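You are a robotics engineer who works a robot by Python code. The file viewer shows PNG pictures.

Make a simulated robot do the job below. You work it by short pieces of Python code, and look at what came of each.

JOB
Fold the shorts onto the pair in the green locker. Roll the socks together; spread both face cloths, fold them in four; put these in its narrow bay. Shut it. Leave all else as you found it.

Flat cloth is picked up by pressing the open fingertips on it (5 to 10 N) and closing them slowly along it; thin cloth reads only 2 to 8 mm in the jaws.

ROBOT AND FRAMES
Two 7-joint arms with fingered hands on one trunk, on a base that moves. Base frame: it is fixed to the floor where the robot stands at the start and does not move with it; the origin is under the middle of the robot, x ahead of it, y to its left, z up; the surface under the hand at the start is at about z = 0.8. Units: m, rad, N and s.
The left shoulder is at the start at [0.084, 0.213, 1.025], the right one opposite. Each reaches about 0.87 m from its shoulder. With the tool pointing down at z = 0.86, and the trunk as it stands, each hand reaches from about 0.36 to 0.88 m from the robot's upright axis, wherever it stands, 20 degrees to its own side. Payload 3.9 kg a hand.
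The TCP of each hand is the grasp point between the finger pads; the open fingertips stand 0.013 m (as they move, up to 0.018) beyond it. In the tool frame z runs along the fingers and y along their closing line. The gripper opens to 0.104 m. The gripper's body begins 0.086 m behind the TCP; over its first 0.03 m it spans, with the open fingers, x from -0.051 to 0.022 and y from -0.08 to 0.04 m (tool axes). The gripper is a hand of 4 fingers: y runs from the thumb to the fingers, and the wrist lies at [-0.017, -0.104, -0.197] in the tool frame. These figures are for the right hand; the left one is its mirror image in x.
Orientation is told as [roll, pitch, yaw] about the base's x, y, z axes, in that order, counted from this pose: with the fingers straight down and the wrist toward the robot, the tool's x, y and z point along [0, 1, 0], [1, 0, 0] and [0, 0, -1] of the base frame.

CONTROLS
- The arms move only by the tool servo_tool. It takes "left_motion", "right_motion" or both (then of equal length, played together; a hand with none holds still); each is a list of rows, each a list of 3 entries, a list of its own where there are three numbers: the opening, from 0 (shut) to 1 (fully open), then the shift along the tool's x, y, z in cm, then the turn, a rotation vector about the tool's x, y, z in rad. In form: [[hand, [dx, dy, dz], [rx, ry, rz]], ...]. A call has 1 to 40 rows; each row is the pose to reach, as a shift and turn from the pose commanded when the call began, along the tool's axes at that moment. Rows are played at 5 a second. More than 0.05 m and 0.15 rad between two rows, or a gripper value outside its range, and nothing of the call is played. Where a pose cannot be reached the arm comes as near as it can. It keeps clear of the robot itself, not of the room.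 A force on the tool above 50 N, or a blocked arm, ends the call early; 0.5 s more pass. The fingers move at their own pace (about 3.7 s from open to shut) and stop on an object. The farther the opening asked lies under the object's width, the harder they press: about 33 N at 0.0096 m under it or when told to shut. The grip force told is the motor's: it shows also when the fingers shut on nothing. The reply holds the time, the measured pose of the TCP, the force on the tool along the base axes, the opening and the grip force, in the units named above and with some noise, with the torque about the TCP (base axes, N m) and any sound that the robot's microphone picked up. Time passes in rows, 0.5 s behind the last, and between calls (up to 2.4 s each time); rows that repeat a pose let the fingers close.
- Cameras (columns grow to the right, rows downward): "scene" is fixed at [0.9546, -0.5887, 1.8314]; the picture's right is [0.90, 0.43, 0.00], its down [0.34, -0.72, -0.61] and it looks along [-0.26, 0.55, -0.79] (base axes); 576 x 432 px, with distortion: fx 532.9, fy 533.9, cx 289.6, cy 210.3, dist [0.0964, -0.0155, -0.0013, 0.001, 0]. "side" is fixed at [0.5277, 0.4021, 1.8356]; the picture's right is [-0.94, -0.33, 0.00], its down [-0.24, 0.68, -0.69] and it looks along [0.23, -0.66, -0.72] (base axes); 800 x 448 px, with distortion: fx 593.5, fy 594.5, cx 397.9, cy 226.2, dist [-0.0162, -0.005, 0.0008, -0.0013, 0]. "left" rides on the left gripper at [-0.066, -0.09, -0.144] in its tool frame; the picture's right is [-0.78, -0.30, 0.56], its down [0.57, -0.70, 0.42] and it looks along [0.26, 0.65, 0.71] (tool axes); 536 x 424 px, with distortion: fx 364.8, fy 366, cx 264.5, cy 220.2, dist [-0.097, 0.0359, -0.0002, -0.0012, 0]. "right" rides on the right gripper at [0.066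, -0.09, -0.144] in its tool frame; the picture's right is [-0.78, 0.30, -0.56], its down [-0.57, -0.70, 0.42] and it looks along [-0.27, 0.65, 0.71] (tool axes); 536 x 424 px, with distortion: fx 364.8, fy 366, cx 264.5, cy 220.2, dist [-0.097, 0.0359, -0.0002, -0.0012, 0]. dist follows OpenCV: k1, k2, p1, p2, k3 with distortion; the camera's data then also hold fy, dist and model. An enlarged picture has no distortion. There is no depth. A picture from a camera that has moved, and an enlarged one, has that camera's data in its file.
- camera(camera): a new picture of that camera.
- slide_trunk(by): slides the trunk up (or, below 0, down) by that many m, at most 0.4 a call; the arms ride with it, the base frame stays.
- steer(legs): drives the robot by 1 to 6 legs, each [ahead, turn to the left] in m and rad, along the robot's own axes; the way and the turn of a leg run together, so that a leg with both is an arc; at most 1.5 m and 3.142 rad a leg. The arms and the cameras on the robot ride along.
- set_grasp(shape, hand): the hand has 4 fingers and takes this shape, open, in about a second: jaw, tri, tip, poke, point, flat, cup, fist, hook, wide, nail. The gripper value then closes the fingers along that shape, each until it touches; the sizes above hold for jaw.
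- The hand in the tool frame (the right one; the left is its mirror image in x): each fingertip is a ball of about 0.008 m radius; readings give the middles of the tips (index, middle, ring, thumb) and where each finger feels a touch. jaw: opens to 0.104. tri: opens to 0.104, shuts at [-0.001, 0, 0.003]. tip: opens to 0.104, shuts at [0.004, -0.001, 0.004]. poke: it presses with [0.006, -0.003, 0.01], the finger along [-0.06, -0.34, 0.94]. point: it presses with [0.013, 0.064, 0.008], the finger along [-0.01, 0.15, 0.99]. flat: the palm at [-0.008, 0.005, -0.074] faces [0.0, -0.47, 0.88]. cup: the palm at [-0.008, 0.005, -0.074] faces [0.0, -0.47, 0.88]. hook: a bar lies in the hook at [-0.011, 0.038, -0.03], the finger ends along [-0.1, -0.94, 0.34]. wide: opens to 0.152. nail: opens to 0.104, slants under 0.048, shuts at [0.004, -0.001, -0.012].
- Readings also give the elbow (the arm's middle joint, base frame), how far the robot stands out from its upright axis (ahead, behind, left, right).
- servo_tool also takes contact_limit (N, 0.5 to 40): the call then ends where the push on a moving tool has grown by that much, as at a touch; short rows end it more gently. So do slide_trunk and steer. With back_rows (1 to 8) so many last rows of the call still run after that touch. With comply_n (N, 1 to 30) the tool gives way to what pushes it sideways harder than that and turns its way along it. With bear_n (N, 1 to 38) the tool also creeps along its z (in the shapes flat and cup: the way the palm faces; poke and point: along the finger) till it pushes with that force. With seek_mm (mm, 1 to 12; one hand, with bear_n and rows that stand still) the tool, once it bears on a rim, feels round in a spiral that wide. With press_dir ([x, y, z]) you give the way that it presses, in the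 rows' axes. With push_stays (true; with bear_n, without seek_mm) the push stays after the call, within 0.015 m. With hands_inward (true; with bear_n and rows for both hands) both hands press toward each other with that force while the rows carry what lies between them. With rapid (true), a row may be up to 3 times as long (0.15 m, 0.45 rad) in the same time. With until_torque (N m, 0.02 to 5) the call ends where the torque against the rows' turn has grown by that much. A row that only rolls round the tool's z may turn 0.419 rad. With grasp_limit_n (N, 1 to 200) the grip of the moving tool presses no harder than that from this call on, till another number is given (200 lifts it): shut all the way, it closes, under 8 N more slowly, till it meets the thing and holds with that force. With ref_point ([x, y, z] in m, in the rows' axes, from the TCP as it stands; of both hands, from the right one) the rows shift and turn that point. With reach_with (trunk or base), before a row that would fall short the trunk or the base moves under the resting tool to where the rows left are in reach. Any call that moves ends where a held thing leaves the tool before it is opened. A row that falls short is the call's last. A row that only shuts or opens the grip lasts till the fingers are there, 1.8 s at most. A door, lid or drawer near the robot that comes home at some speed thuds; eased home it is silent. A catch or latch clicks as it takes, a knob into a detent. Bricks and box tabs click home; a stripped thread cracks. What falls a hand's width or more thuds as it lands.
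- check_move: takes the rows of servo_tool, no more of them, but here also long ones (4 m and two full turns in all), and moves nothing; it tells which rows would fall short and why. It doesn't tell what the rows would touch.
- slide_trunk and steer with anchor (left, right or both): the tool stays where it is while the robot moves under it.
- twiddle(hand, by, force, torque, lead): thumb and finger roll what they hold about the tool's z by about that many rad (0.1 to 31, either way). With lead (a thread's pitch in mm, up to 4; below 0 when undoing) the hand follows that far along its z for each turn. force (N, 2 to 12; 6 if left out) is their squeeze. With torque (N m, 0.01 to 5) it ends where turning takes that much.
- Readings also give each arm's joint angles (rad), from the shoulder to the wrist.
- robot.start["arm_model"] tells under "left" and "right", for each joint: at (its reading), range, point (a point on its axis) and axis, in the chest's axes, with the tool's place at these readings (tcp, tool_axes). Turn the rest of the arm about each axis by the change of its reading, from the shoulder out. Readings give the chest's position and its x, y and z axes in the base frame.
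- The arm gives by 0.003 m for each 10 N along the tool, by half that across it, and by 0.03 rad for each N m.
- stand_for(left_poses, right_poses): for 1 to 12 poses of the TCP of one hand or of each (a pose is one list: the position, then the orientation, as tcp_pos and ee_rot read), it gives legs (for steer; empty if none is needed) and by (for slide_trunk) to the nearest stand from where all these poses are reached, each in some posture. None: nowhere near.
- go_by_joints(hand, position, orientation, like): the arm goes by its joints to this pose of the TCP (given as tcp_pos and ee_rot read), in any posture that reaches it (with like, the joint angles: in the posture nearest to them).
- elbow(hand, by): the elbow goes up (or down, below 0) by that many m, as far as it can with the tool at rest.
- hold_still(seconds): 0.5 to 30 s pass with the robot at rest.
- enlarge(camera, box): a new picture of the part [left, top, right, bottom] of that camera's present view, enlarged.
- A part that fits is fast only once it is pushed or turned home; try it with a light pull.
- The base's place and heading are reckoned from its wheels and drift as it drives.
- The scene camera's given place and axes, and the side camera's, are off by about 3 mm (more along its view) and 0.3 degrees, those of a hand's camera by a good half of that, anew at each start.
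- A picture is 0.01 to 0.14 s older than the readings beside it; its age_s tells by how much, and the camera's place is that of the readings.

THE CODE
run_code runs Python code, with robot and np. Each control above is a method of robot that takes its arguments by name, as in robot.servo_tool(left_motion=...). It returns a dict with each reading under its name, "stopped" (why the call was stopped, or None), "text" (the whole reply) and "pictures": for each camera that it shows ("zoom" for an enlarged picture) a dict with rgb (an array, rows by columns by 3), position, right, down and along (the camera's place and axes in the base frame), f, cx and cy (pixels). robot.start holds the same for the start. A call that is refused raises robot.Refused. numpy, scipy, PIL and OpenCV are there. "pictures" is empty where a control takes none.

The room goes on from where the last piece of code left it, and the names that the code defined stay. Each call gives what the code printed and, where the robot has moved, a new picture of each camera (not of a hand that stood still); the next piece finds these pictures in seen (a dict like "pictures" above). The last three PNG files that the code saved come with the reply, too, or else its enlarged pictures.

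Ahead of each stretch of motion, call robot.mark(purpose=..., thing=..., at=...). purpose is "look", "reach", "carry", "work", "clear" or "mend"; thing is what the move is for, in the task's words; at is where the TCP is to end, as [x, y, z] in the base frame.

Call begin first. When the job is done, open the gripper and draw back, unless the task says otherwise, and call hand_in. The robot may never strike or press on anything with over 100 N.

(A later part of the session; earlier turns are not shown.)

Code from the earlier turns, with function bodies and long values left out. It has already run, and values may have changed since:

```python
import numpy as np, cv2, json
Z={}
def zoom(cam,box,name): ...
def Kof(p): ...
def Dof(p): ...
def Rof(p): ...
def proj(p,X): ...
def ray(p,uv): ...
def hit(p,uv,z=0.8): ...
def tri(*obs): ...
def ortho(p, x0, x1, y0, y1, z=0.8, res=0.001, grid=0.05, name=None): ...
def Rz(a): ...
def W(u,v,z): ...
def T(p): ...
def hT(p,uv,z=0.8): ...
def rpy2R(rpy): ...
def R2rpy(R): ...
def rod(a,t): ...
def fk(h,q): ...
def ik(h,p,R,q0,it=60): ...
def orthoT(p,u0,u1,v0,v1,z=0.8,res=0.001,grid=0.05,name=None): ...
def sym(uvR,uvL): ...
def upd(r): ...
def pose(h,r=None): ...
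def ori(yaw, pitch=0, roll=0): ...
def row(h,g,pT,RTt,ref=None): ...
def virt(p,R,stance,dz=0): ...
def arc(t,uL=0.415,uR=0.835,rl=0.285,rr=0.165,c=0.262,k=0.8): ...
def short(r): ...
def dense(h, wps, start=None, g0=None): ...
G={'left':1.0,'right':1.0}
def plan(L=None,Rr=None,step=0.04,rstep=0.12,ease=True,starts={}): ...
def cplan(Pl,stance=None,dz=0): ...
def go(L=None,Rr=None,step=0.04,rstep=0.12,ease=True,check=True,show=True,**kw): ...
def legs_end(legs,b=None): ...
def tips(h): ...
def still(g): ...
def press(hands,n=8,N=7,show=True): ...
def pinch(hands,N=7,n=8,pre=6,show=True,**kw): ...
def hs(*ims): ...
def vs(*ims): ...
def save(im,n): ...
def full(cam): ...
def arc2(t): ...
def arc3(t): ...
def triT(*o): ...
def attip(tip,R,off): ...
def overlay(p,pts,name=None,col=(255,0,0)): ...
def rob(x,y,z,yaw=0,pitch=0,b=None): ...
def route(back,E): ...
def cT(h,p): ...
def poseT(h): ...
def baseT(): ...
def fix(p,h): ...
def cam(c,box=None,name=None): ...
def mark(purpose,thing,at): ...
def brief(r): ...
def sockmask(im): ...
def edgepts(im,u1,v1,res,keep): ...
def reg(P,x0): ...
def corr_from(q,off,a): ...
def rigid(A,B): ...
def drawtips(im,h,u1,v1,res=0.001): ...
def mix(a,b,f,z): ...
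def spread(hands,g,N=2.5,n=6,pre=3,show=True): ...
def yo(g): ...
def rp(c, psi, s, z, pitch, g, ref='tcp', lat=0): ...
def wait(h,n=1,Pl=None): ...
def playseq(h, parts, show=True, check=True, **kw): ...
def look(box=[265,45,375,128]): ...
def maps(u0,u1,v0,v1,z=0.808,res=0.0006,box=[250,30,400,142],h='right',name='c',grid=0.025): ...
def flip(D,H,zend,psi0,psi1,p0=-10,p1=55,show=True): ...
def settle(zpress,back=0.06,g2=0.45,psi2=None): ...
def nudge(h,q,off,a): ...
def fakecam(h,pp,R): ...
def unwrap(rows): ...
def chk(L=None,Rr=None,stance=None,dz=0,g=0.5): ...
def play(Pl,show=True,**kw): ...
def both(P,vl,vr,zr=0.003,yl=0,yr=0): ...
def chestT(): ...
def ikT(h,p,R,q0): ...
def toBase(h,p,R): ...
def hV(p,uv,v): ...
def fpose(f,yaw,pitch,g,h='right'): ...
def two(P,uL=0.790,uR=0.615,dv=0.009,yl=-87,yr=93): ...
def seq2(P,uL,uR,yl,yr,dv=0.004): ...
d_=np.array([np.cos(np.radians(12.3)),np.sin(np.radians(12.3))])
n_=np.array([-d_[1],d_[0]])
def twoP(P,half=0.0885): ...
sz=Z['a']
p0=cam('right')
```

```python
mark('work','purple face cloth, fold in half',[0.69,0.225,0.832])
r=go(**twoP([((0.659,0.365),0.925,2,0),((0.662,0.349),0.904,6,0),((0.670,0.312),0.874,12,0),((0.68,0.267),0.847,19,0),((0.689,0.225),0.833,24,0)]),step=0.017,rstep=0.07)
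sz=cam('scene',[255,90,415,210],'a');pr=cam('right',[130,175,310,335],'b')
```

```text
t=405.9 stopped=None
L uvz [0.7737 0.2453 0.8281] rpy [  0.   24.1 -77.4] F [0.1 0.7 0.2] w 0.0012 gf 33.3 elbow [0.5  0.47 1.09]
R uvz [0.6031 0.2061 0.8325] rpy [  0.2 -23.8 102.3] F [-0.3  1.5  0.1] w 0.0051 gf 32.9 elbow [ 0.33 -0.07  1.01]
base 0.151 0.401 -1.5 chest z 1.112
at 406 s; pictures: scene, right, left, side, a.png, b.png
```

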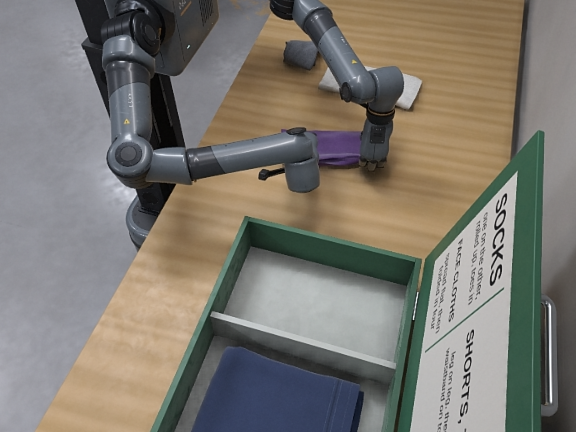

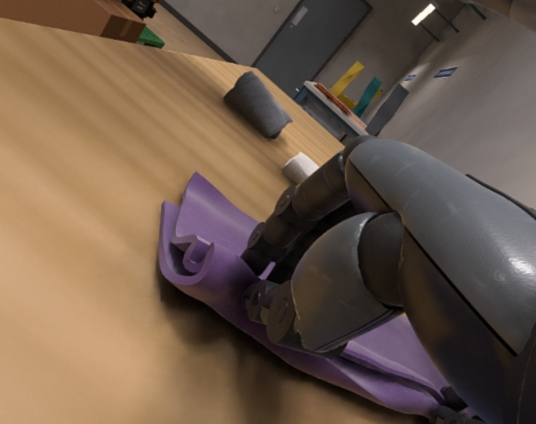

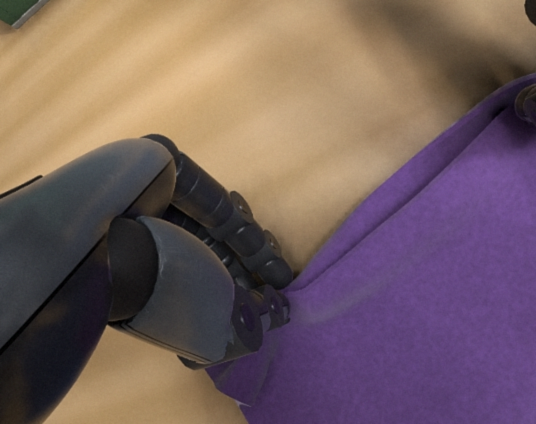

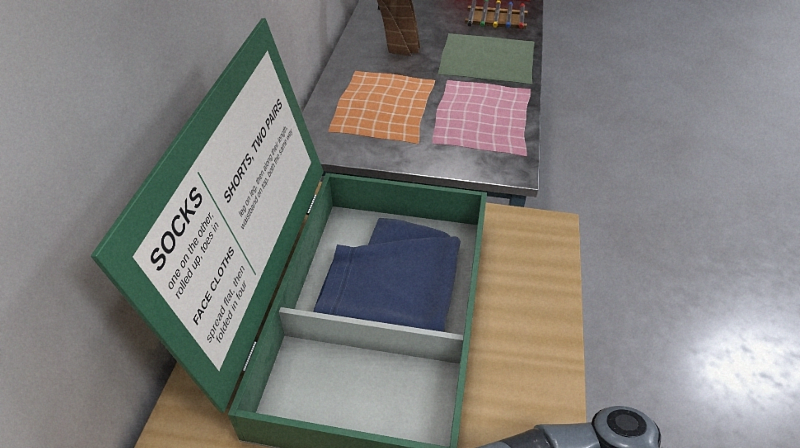

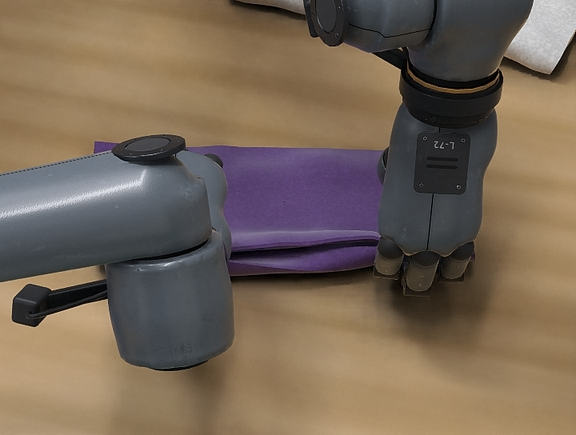

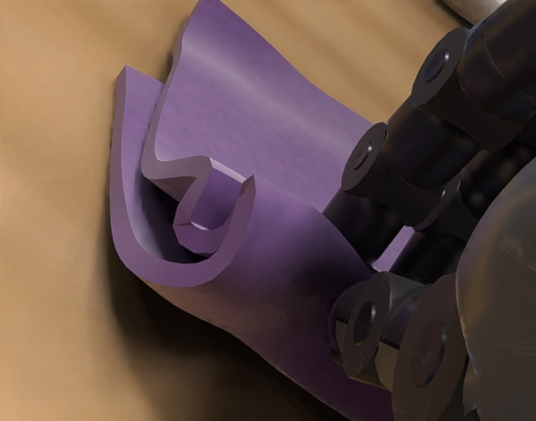

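```python
mark('clear','purple face cloth',[0.70,0.19,0.88])
c0=np.array([0.689,0.225])
P=[(0.001,0.835,24,0.1),(0.003,0.837,24,0.2),(0.007,0.84,24,0.3),(0.014,0.844,23,0.4),(0.022,0.853,20,0.45),(0.028,0.868,15,0.5),(0.03,0.886,8,0.5)]
D=twoP([(c0-s*n_,z,p,g) for s,z,p,g in P])
r=play({'left':D['L'],'right':D['Rr']})
sz=cam('scene',[255,90,415,210],'a');pr=cam('right',[100,120,340,335],'b')
```

```text
t=406.6 stopped=None
L uvz [0.774  0.2455 0.8281] rpy [  0.   24.1 -77.4] F [0.5 0.9 0.4] w 0.0066 gf 0.1 elbow [0.5  0.47 1.1 ]
R uvz [0.6029 0.2051 0.8349] rpy [ -0.3 -24.3 102.5] F [-0.2  1.  -0.1] w 0.0105 gf 0.0 elbow [ 0.32 -0.07  1.01]
base 0.151 0.401 -1.5 chest z 1.112
left hand out of reach, approached as far as the arm can: row 1 (row 1: the arm is stretched; short by 0.007 m and 0.0 rad)
at 407 s; pictures: scene, right, left, side, a.png, b.png
```

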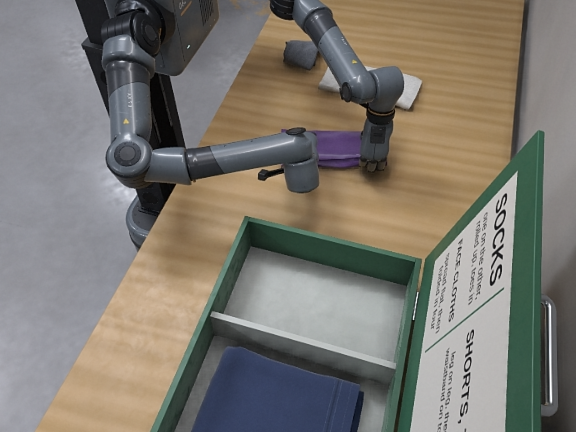

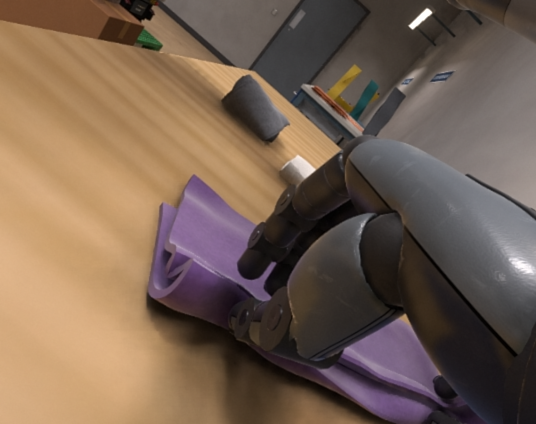

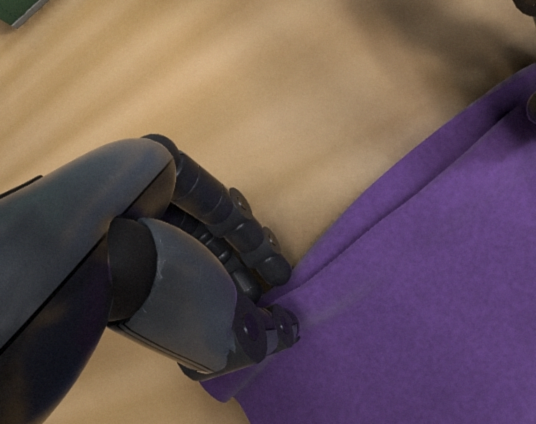

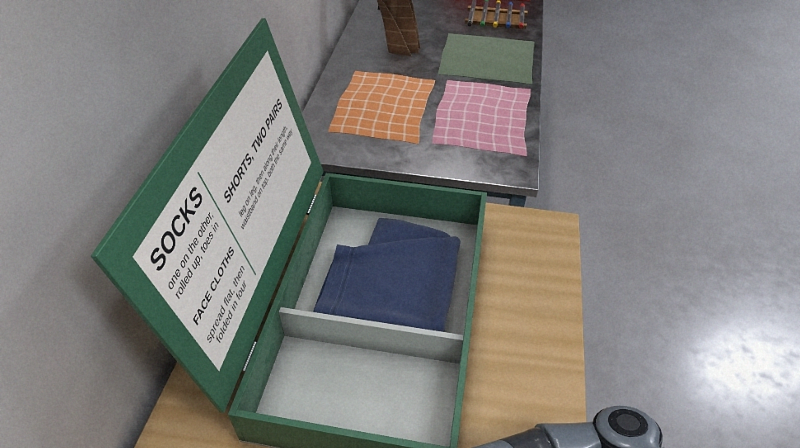

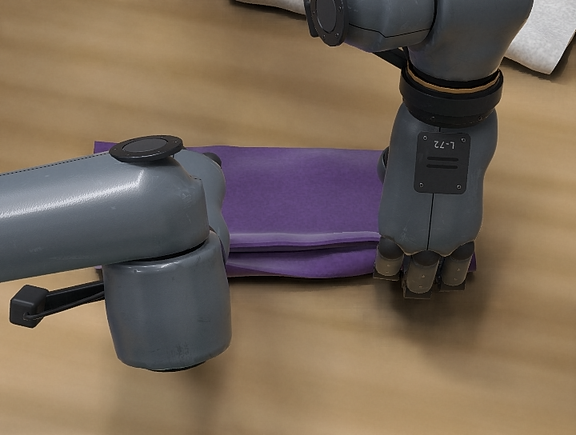

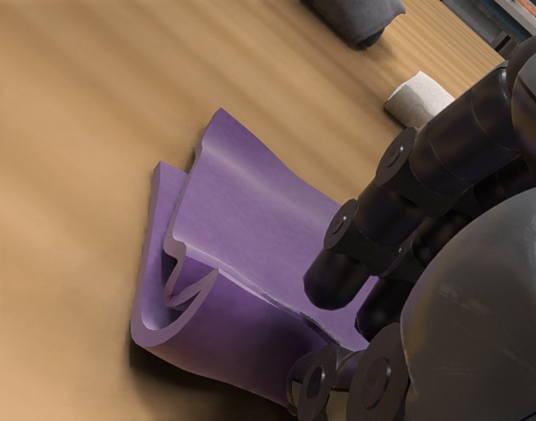

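```python
G['left']=0.1;G['right']=0.1
P=[(0.003,0.837,24,0.2,20),(0.007,0.84,24,0.3,16),(0.012,0.844,23,0.4,11),(0.016,0.853,20,0.45,6),(0.018,0.868,15,0.5,2),(0.018,0.886,8,0.5,0)]
Pl={'left':[(np.r_[c0-0.5*s*n_+0.087*d_,z-0.005],ori(-77.5,q),g) for s,z,p,g,q in P],'right':[(np.r_[c0-s*n_-0.0885*d_,z],ori(102.3,-p),g) for s,z,p,g,q in P]}
c=cplan(Pl);print(c)
if not c:
    r=play(Pl)
sz=cam('scene',[255,90,415,210],'a');pr=cam('right',[100,120,340,335],'b')
```

```text
t=408.7 stopped=None
L uvz [0.7765 0.2355 0.8816] rpy [ -0.2   0.1 -77.4] F [0.6 0.  0.3] w 0.0498 gf 0.1 elbow [0.54 0.61 1.08]
R uvz [0.6065 0.1889 0.8863] rpy [  0.   -8.1 102.2] F [0.2 0.8 0.2] w 0.0507 gf 0.1 elbow [ 0.33 -0.08  1.06]
base 0.151 0.401 -1.5 chest z 1.112
at 409 s; pictures: scene, right, left, side, a.png, b.png
```

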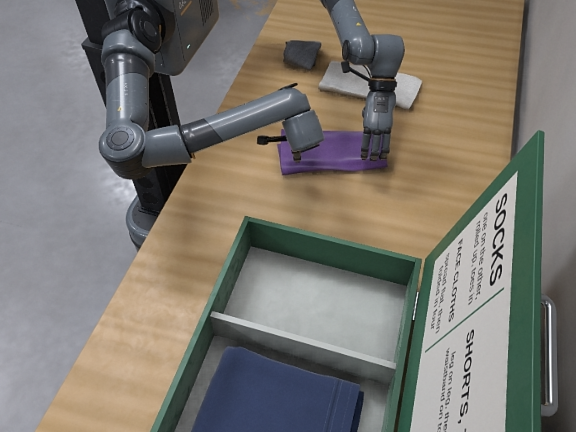

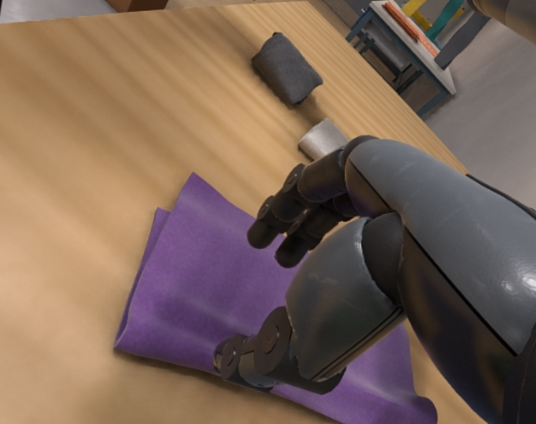

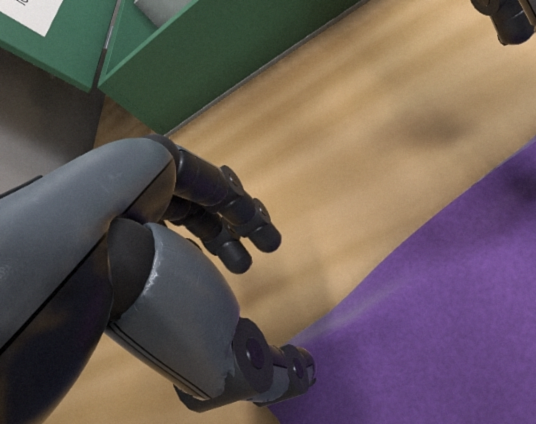

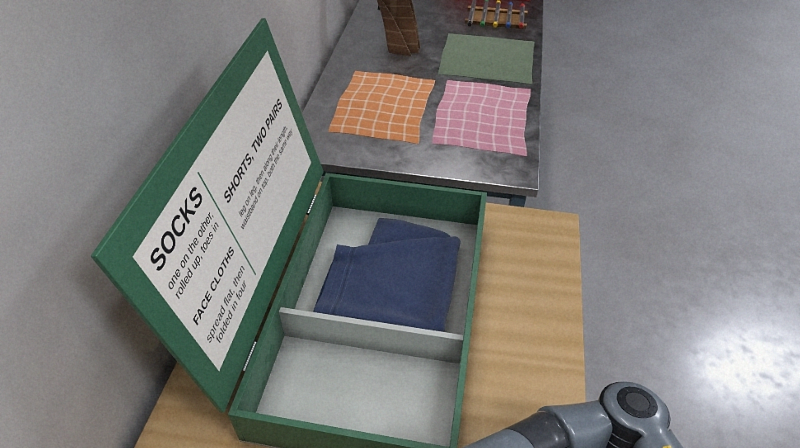

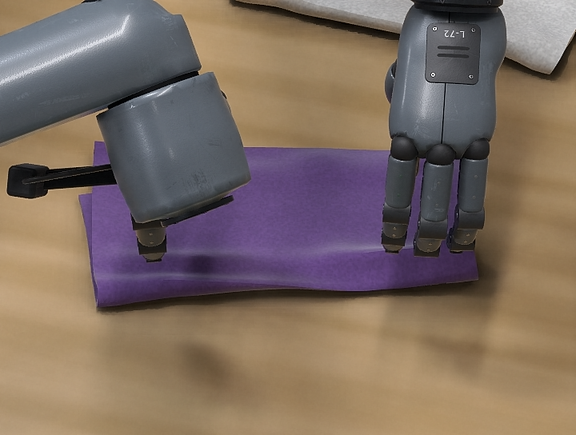

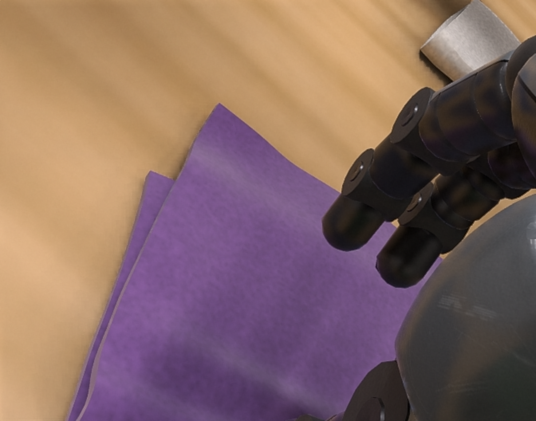

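```python
sz=cam('scene',[265,105,405,210]);pr=cam('right');pl=cam('left')
a=orthoT(sz,0.50,0.88,0.12,0.42,z=0.807,res=0.0007,grid=0.025)
b=drawtips(orthoT(pr,0.50,0.88,0.12,0.42,z=0.807,res=0.0007,grid=0.025),'right',0.88,0.42,0.0007)
c=drawtips(orthoT(pl,0.50,0.88,0.12,0.42,z=0.807,res=0.0007,grid=0.025),'left',0.88,0.42,0.0007)
save(hs(a,b,c),'c')
for uv,z in [((193,172),0.806),((158,208),0.804),((113,348),0.808)]: print(np.round(hT(pr,uv,z),3))
sz2=cam('scene',[355,120,405,180],'a')
```

```text
[0.524 0.312 0.806]
[0.529 0.256 0.804]
[0.574 0.155 0.808]
at 409 s; pictures: c.png, a.png
```

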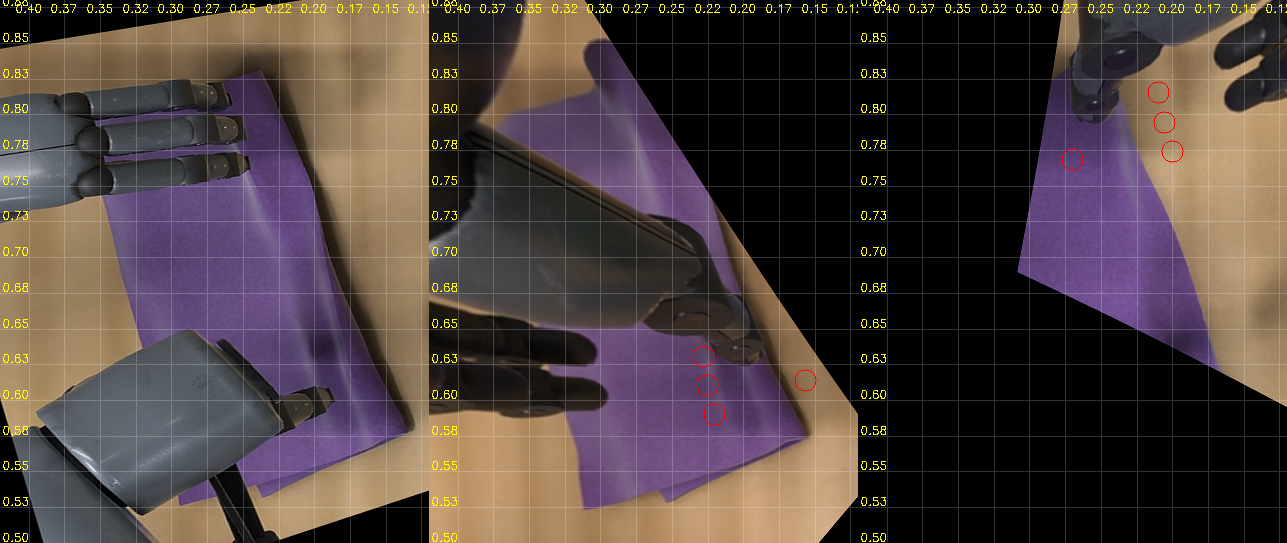

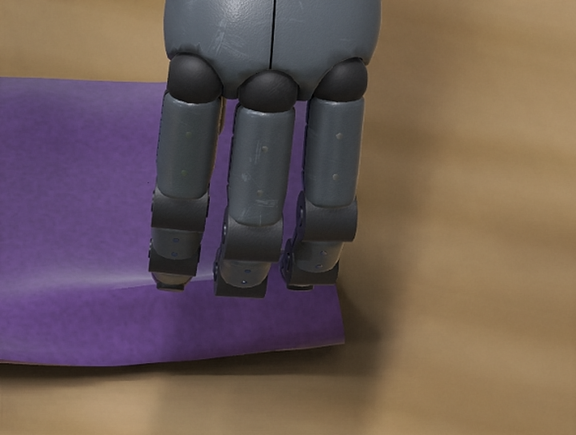

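```python
mark('mend','purple face cloth, upper corner',[0.554,0.304,0.825])
r=go(L=[(np.array([0.76,0.36,0.91]),ori(-50),0.55),(np.array([0.722,0.53,0.895]),ori(-8),0.6),(np.array([0.72,0.555,0.87]),ori(-2),0.6)],
     Rr=[(np.array([0.585,0.24,0.885]),ori(101,-3),0.42),(np.array([0.557,0.298,0.855]),ori(100,1),0.32),(np.array([0.554,0.304,0.826]),ori(100,1.6),0.32)],step=0.03,rstep=0.11)
sz=cam('scene',[265,105,405,210],'a');pr=cam('right');pl=cam('left')
a=orthoT(sz,0.50,0.88,0.12,0.42,z=0.807,res=0.0007,grid=0.025)
b=drawtips(orthoT(pr,0.50,0.69,0.22,0.40,z=0.805,res=0.00035,grid=0.025),'right',0.69,0.40,0.00035)
save(hs(a,b),'c')
```

```text
t=412.2 stopped=None
L uvz [0.7199 0.5547 0.8696] rpy [ 0.2 -0.1 -2.1] F [0.3 0.6 0.2] w 0.0621 gf 0.0 elbow [0.41 0.86 1.09]
R uvz [0.5531 0.3042 0.8254] rpy [  0.    1.4 100.1] F [ 0.1 -0.   0.1] w 0.0342 gf 0.1 elbow [ 0.36 -0.06  1.03]
base 0.151 0.401 -1.5 chest z 1.111
at 412 s; pictures: scene, right, left, side, a.png, c.png
```

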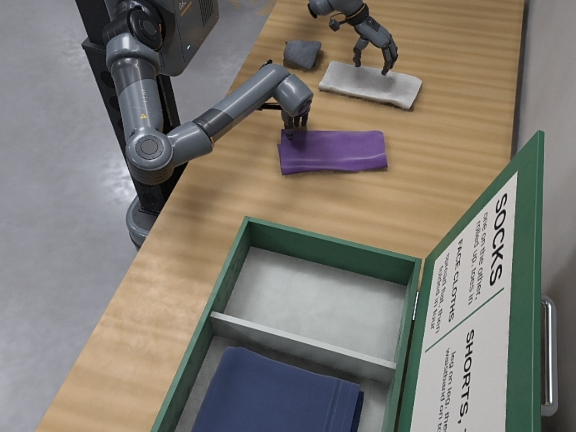

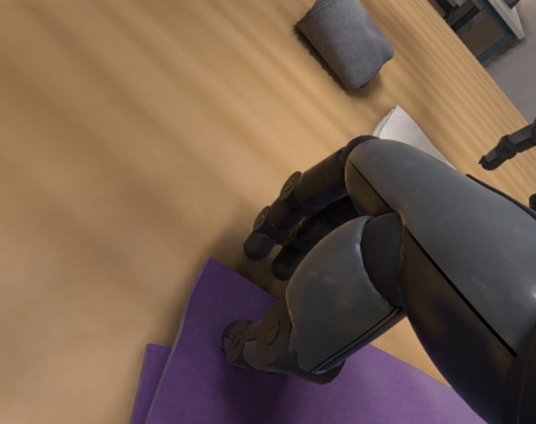

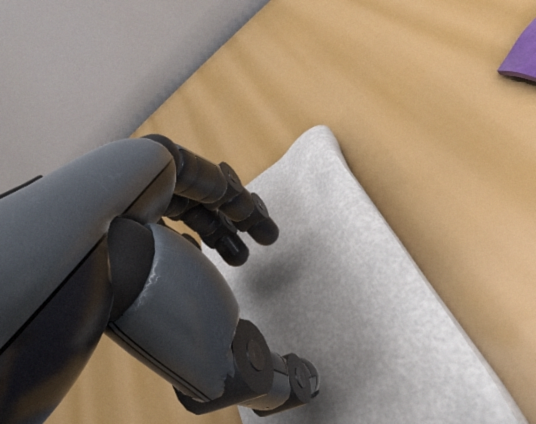

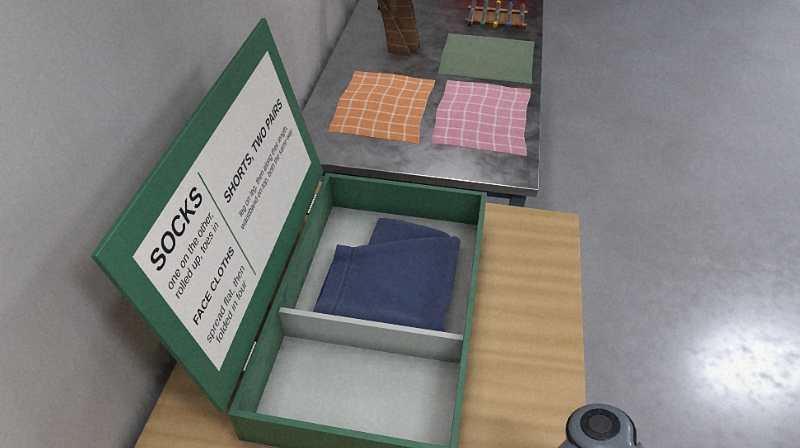

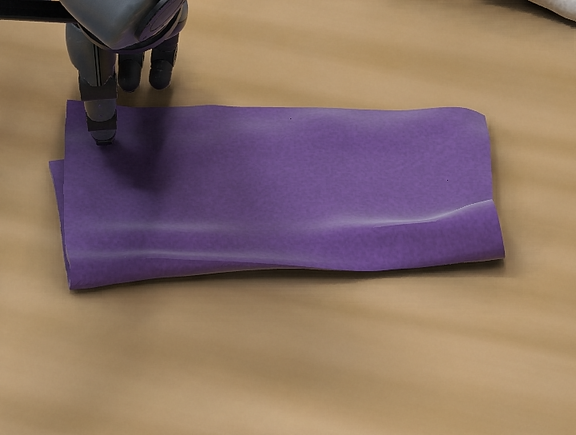

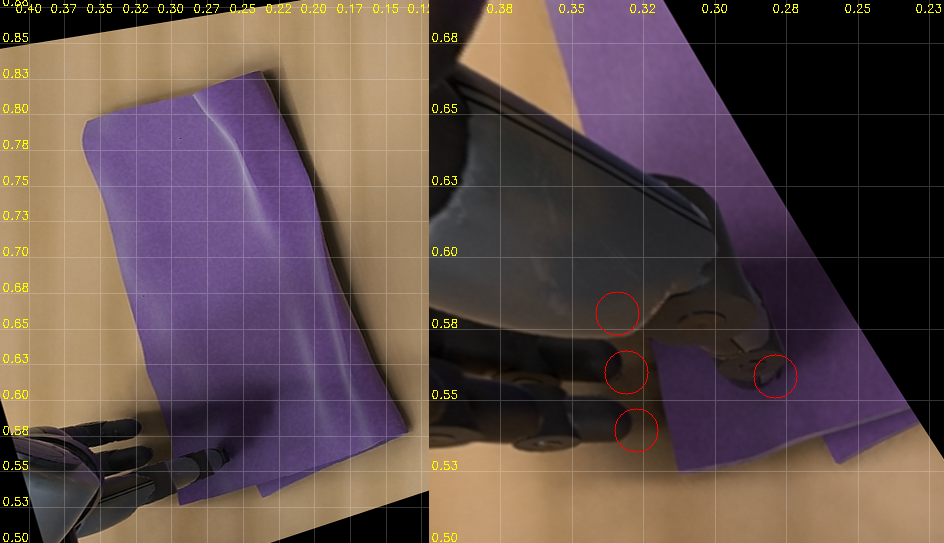

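```python
def edgepinch(h,pit0,N=6.5,pre=5,n=7,clr=0.0014):
    g0=G[h];rows=[[g0,[0,0,0],[0,0,0]]]*pre
    for i in range(n):
        g=g0*(1-(i+1)/n);pit=np.degrees(clr/(2*yo(g)))
        rows=rows+[[g,[0,0,0],[np.radians(pit-pit0),0,0]]]
    rows=rows+[rows[-1]]*2
    r=upd(robot.servo_tool(**{h+'_motion':rows},bear_n=N));brief(r)
    if not r['stopped']:G[h]=0.0
    return r
go(Rr=[(np.array([0.554,0.305,0.819]),ori(100,1.6),0.32)],show=False)
r=edgepinch('right',1.6)
if not r['stopped']:
    r=go(Rr=[(np.array([0.556,0.296,0.838]),ori(100,4),0),(np.array([0.561,0.275,0.857]),ori(101,4),0)],step=0.012)
sz=cam('scene',[265,105,405,210],'a');pr=cam('right',[100,190,340,424],'b')
```

```text
t=416.1 stopped=None
L uvz [0.7194 0.5545 0.87  ] rpy [ 0.2 -0.1 -2.1] F [0.3 0.6 0. ] w 0.0621 gf 0.1 elbow [0.41 0.86 1.09]
R uvz [0.5547 0.3049 0.8154] rpy [-0.2  5.4 99.9] F [-0.1 -1.4  7. ] w 0.0006 gf 32.5 elbow [ 0.37 -0.05  1.02]
base 0.151 0.401 -1.5 chest z 1.111
t=417.9 stopped=None
L uvz [0.7198 0.5545 0.8697] rpy [ 0.2 -0.1 -2.1] F [0.4 0.8 0.1] w 0.0621 gf 0.0 elbow [0.41 0.86 1.09]
R uvz [0.5608 0.2745 0.8554] rpy [  0.4   4.  100.8] F [0.2 0.2 0.3] w 0.0000 gf 32.7 elbow [ 0.36 -0.07  1.05]
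base 0.151 0.401 -1.5 chest z 1.111
at 418 s; pictures: scene, right, side, a.png, b.png
```

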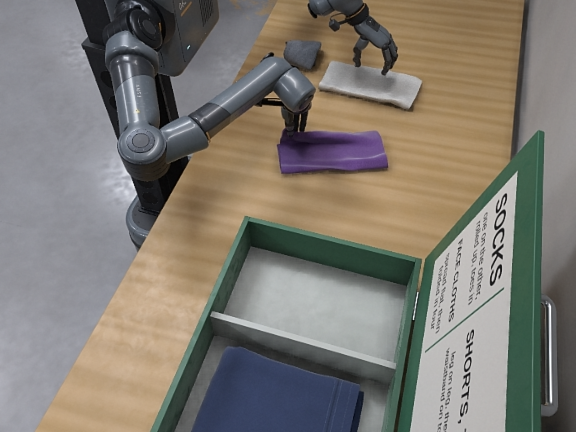

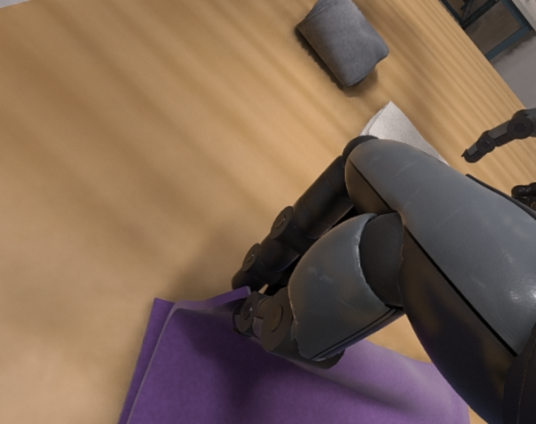

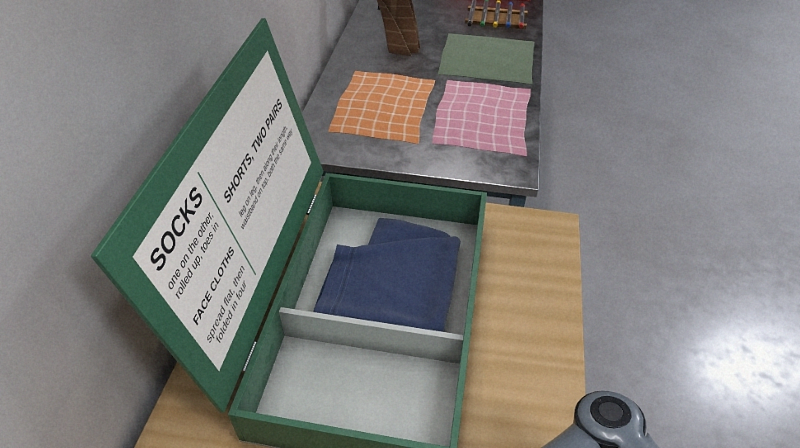

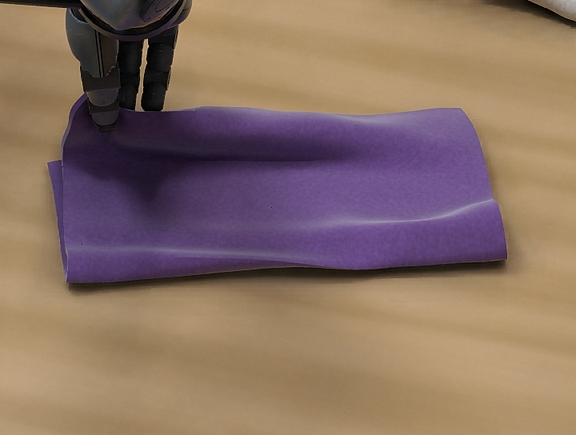

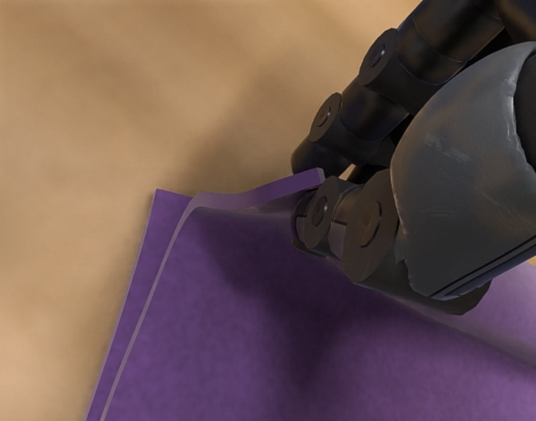

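```python
sz=Z['a'];pb=Z['b']
print('top corner',triT((sz,(86,96)),(pb,(322,169))))
print('bottom corner',np.round(hT(pb,(156,190),0.804),3),np.round(hT(sz,(49,162),0.804),3))
for pit in (25,35,45,55):
    print(pit,short(chk(None,[(np.array([0.561,0.28,0.845]),ori(101,pit*0.6)),(np.array([0.565,0.26,0.832]),ori(103,pit)),(np.array([0.572,0.22,0.83]),ori(105,pit))],g=0)))
r=robot.check_move(right_motion=[still(0)]);print(r['text'][:300])
```

```text
top corner (array([0.5523, 0.2703, 0.8466]), array([0.007, 0.007]))
bottom corner [0.528 0.255 0.804] [0.532 0.238 0.804]
25 
35 
45 
55 
every row is in reach
right fingertips at the last pose, as now bent (base frame): [[0.497, 0.345, 0.851], [0.515, 0.349, 0.851], [0.531, 0.357, 0.855], [0.511, 0.334, 0.854]]
at 418 s; pictures: scene, side
```

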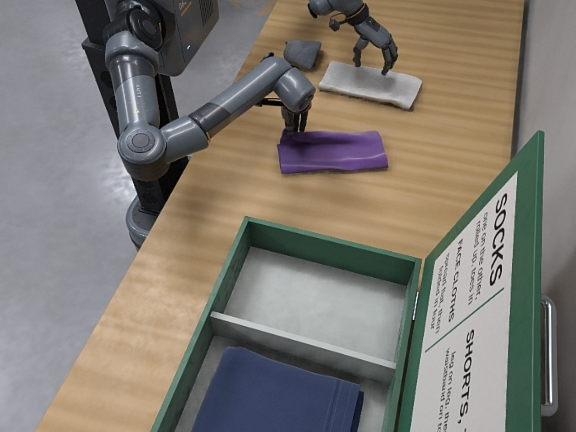

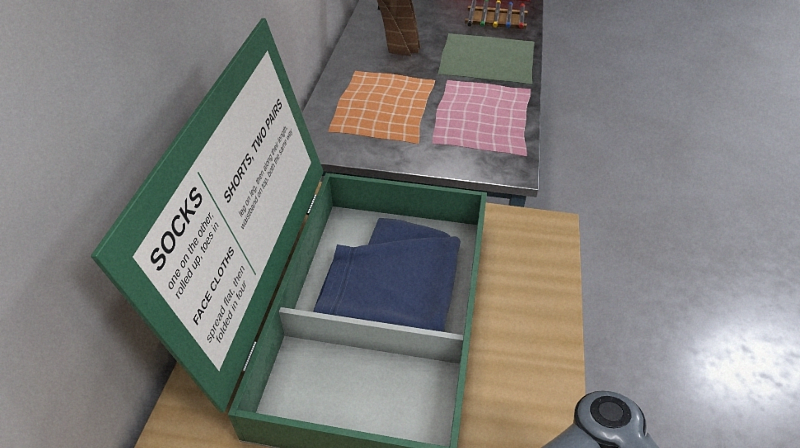

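```python
mark('mend','purple face cloth, upper corner',[0.563,0.247,0.832])
r=go(Rr=[(np.array([0.557,0.285,0.845]),ori(101,24),0),(np.array([0.555,0.288,0.833]),ori(103,42),0),(np.array([0.559,0.268,0.832]),ori(105,42),0),(np.array([0.564,0.246,0.832]),ori(107,42),0)],step=0.008,rstep=0.11)
sz=cam('scene',[265,105,405,210],'a');pr=cam('right',[100,190,340,424],'b')
```

```text
t=421.0 stopped=None
L uvz [0.7198 0.5546 0.8697] rpy [ 0.2 -0.1 -2.1] F [0.5 0.8 0.3] w 0.0621 gf 0.1 elbow [0.41 0.86 1.09]
R uvz [0.5645 0.2459 0.8317] rpy [ -0.4  41.8 106.9] F [ 0.4 -0.2  0.8] w 0.0000 gf 32.4 elbow [ 0.43 -0.02  1.05]
base 0.151 0.401 -1.5 chest z 1.111
at 421 s; pictures: scene, right, side, a.png, b.png
```

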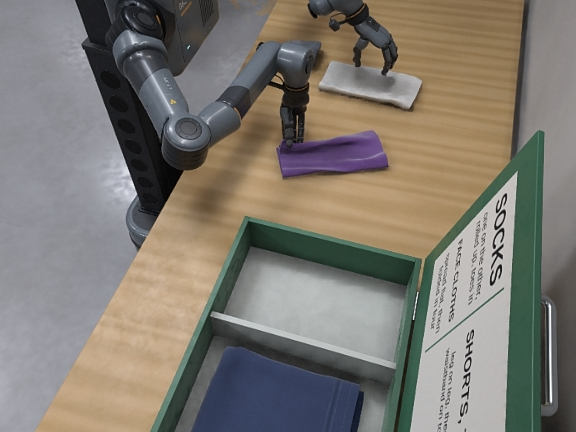

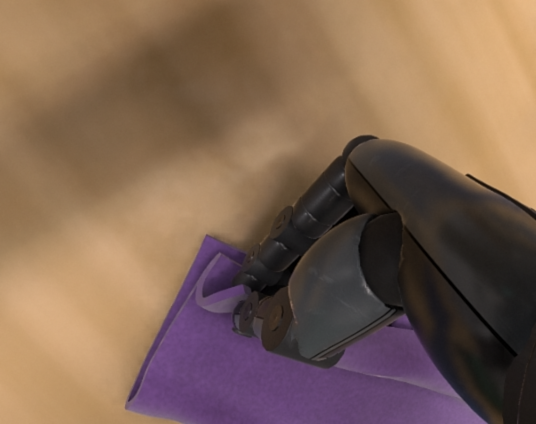

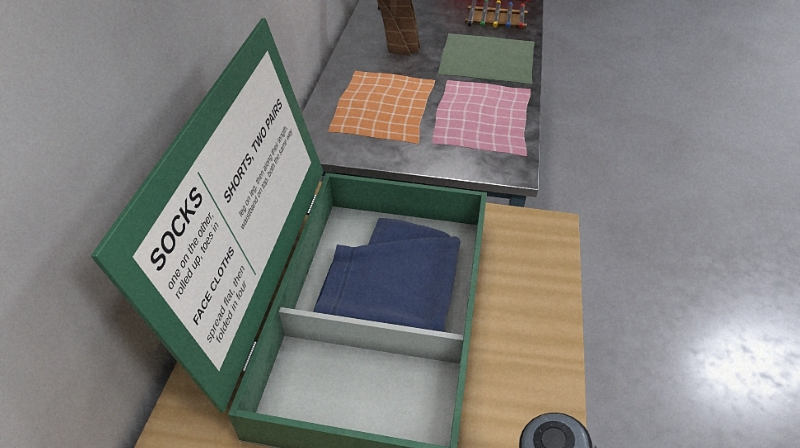

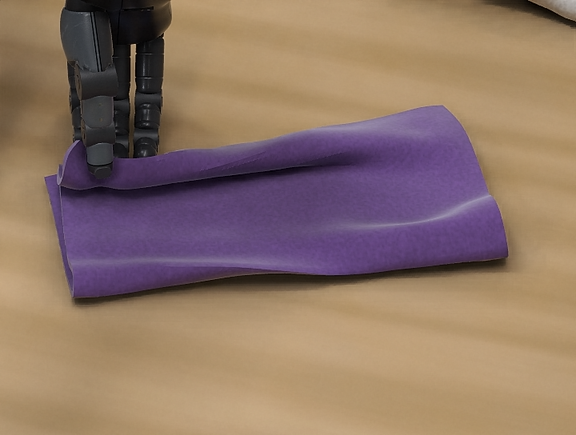

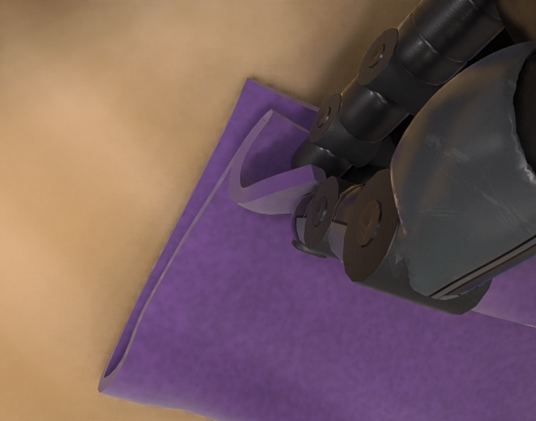

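```python
pb=Z['b'];print('bottom corner',np.round(hT(pb,(249,78),0.804),3),'fold',np.round(hT(pb,(100,390),0.807),3))
mark('mend','purple face cloth, upper corner',[0.595,0.185,0.925])
r=go(Rr=[(np.array([0.570,0.235,0.865]),ori(107,25),0),(np.array([0.582,0.21,0.90]),ori(107,8),0),(np.array([0.595,0.185,0.925]),ori(107,0),0)],step=0.015,rstep=0.11)
sz=cam('scene',[265,95,405,200],'a');pr=cam('right',[70,170,400,424],'b')
```

```text
bottom corner [0.531 0.241 0.804] fold [0.581 0.145 0.807]
t=423.7 stopped=None
L uvz [0.7198 0.5545 0.8697] rpy [ 0.2 -0.1 -2.1] F [0.7 0.5 0. ] w 0.0621 gf 0.1 elbow [0.41 0.86 1.1 ]
R uvz [0.5949 0.1847 0.9246] rpy [  0.1  -0.2 107.1] F [0.1 0.3 0.3] w 0.0000 gf 32.4 elbow [ 0.34 -0.09  1.1 ]
base 0.151 0.401 -1.5 chest z 1.113
at 424 s; pictures: scene, right, side, a.png, b.png
```

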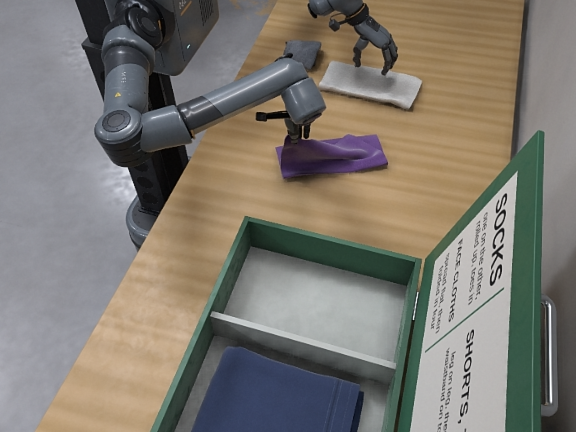

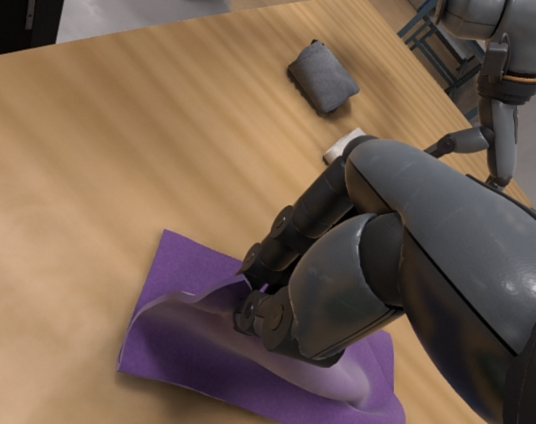

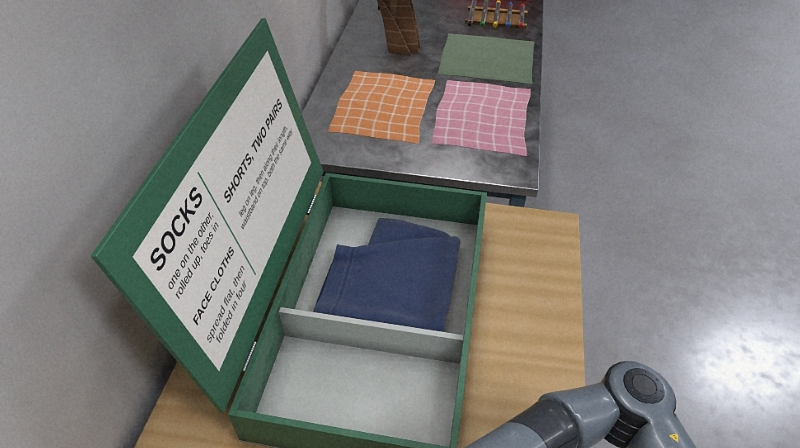

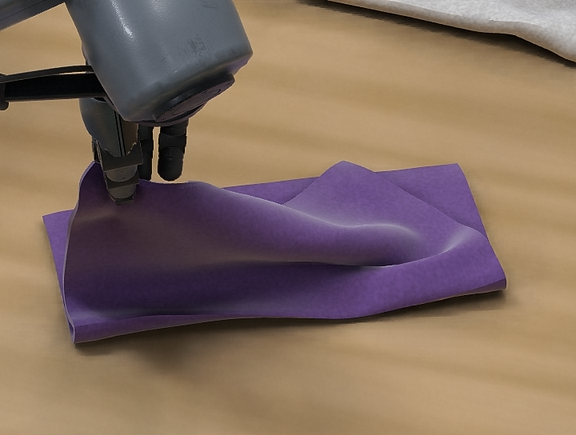

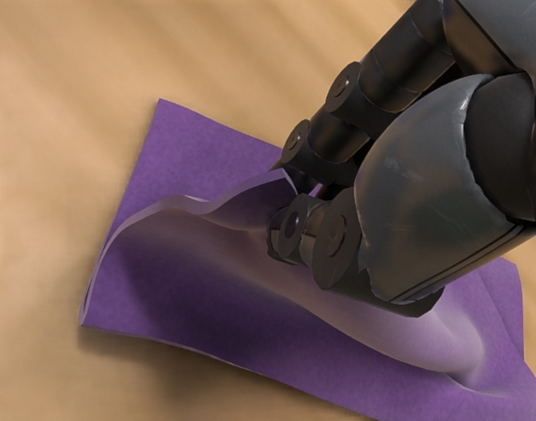

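```python
sz=cam('scene',[310,115,400,183],'a');pr=cam('right',[270,290,440,424],'b');pl=cam('left')
a=orthoT(cam('scene',[265,105,405,210]),0.50,0.88,0.10,0.42,z=0.807,res=0.0006,grid=0.025)
b=drawtips(orthoT(cam('right'),0.50,0.88,0.10,0.42,z=0.807,res=0.0006,grid=0.025),'right',0.88,0.42,0.0006)
save(hs(a,b),'c')
```

```text
at 424 s; pictures: a.png, b.png, c.png
```

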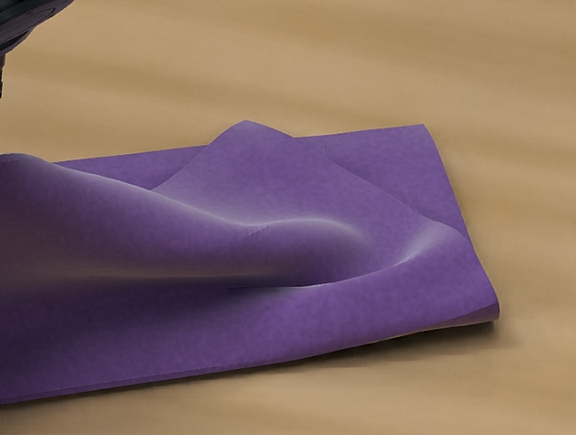

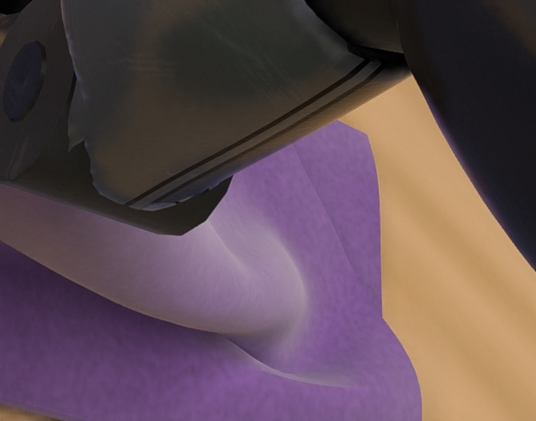

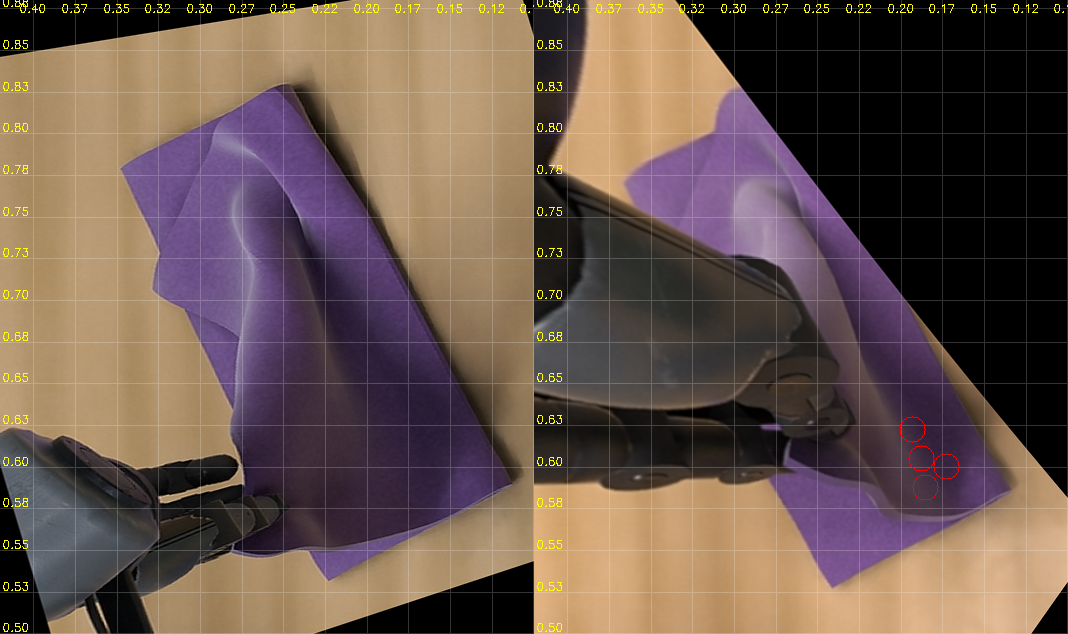

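```python
Ls=[(np.array(p),ori(y,q)) for p,y,q in [((0.62,0.38,0.90),10,0),((0.555,0.2253,0.86),27.5,-4),((0.555,0.2253,0.815),27.5,-9),((0.58,0.28,0.95),20,0),((0.60,0.36,1.10),5,0),((0.60,0.36,1.05),5,0),((0.73,0.37,0.93),5,0),((0.60,0.36,0.835),5,-25)]]
Rs=[(np.array(p),ori(y,q)) for p,y,q in [((0.62,0.14,0.93),95,0),((0.64,0.10,0.93),85,0),((0.64,0.10,0.93),85,0),((0.64,0.10,0.99),70,0),((0.62,0.135,1.11),55,0),((0.62,0.135,1.06),55,0),((0.75,0.145,0.94),50,0),((0.62,0.135,0.84),45,-20)]]
r=chk(Ls,Rs,g=0.3);print(short(r));print(r['text'][:400])
```

```text
every row is in reach
left fingertips at the last pose, as now bent (base frame): [[0.556, 0.44, 0.848], [0.55, 0.46, 0.848], [0.542, 0.481, 0.852], [0.484, 0.431, 0.816]]
right fingertips at the last pose, as now bent (base frame): [[0.586, 0.228, 0.837], [0.6, 0.216, 0.837], [0.614, 0.205, 0.84], [0.584, 0.211, 0.834]]
at 424 s; pictures: scene, side
```

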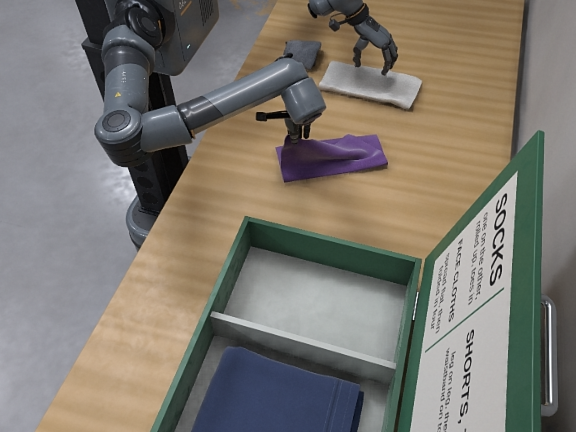

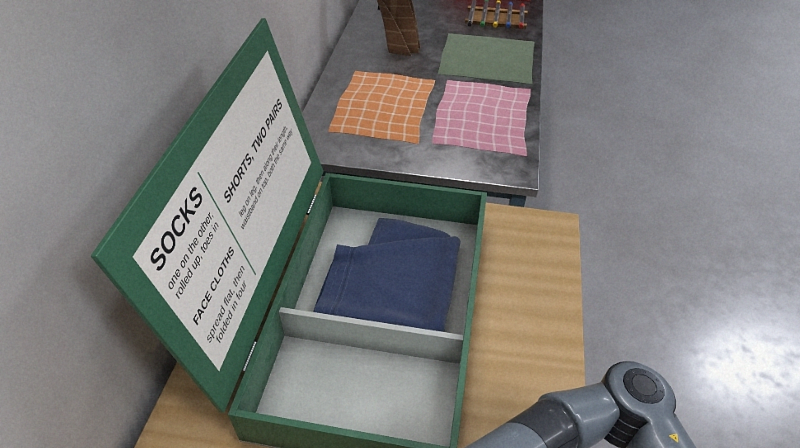

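```python
mark('mend','purple face cloth, lower corner',[0.555,0.226,0.84])
r=go(L=[(np.array([0.65,0.42,0.885]),ori(10,-2),0.5),(np.array([0.565,0.26,0.865]),ori(25,-4),0.38),(np.array([0.554,0.229,0.838]),ori(27.5,-4.2),0.35)],
     Rr=[(np.array([0.618,0.14,0.935]),ori(98),0),(np.array([0.638,0.10,0.93]),ori(88),0),(np.array([0.64,0.095,0.928]),ori(86),0)],step=0.028,rstep=0.1)
sz=cam('scene',[255,105,405,217],'a');pl=cam('left')
b=drawtips(orthoT(pl,0.48,0.70,0.10,0.34,z=0.804,res=0.0004,grid=0.025),'left',0.70,0.34,0.0004);save(b,'c')
```

```text
t=427.8 stopped=None
L uvz [0.5545 0.228  0.8386] rpy [-0.4 -4.1 27.5] F [0.5 0.3 0.1] w 0.0357 gf 0.1 elbow [0.53 0.51 1.14]
R uvz [0.6403 0.0955 0.9284] rpy [-0.   0.3 86.4] F [ 0.4  0.5 -0.2] w 0.0000 gf 33.0 elbow [ 0.31 -0.1   1.13]
base 0.151 0.401 -1.5 chest z 1.113
at 428 s; pictures: scene, right, left, side, a.png, c.png
```

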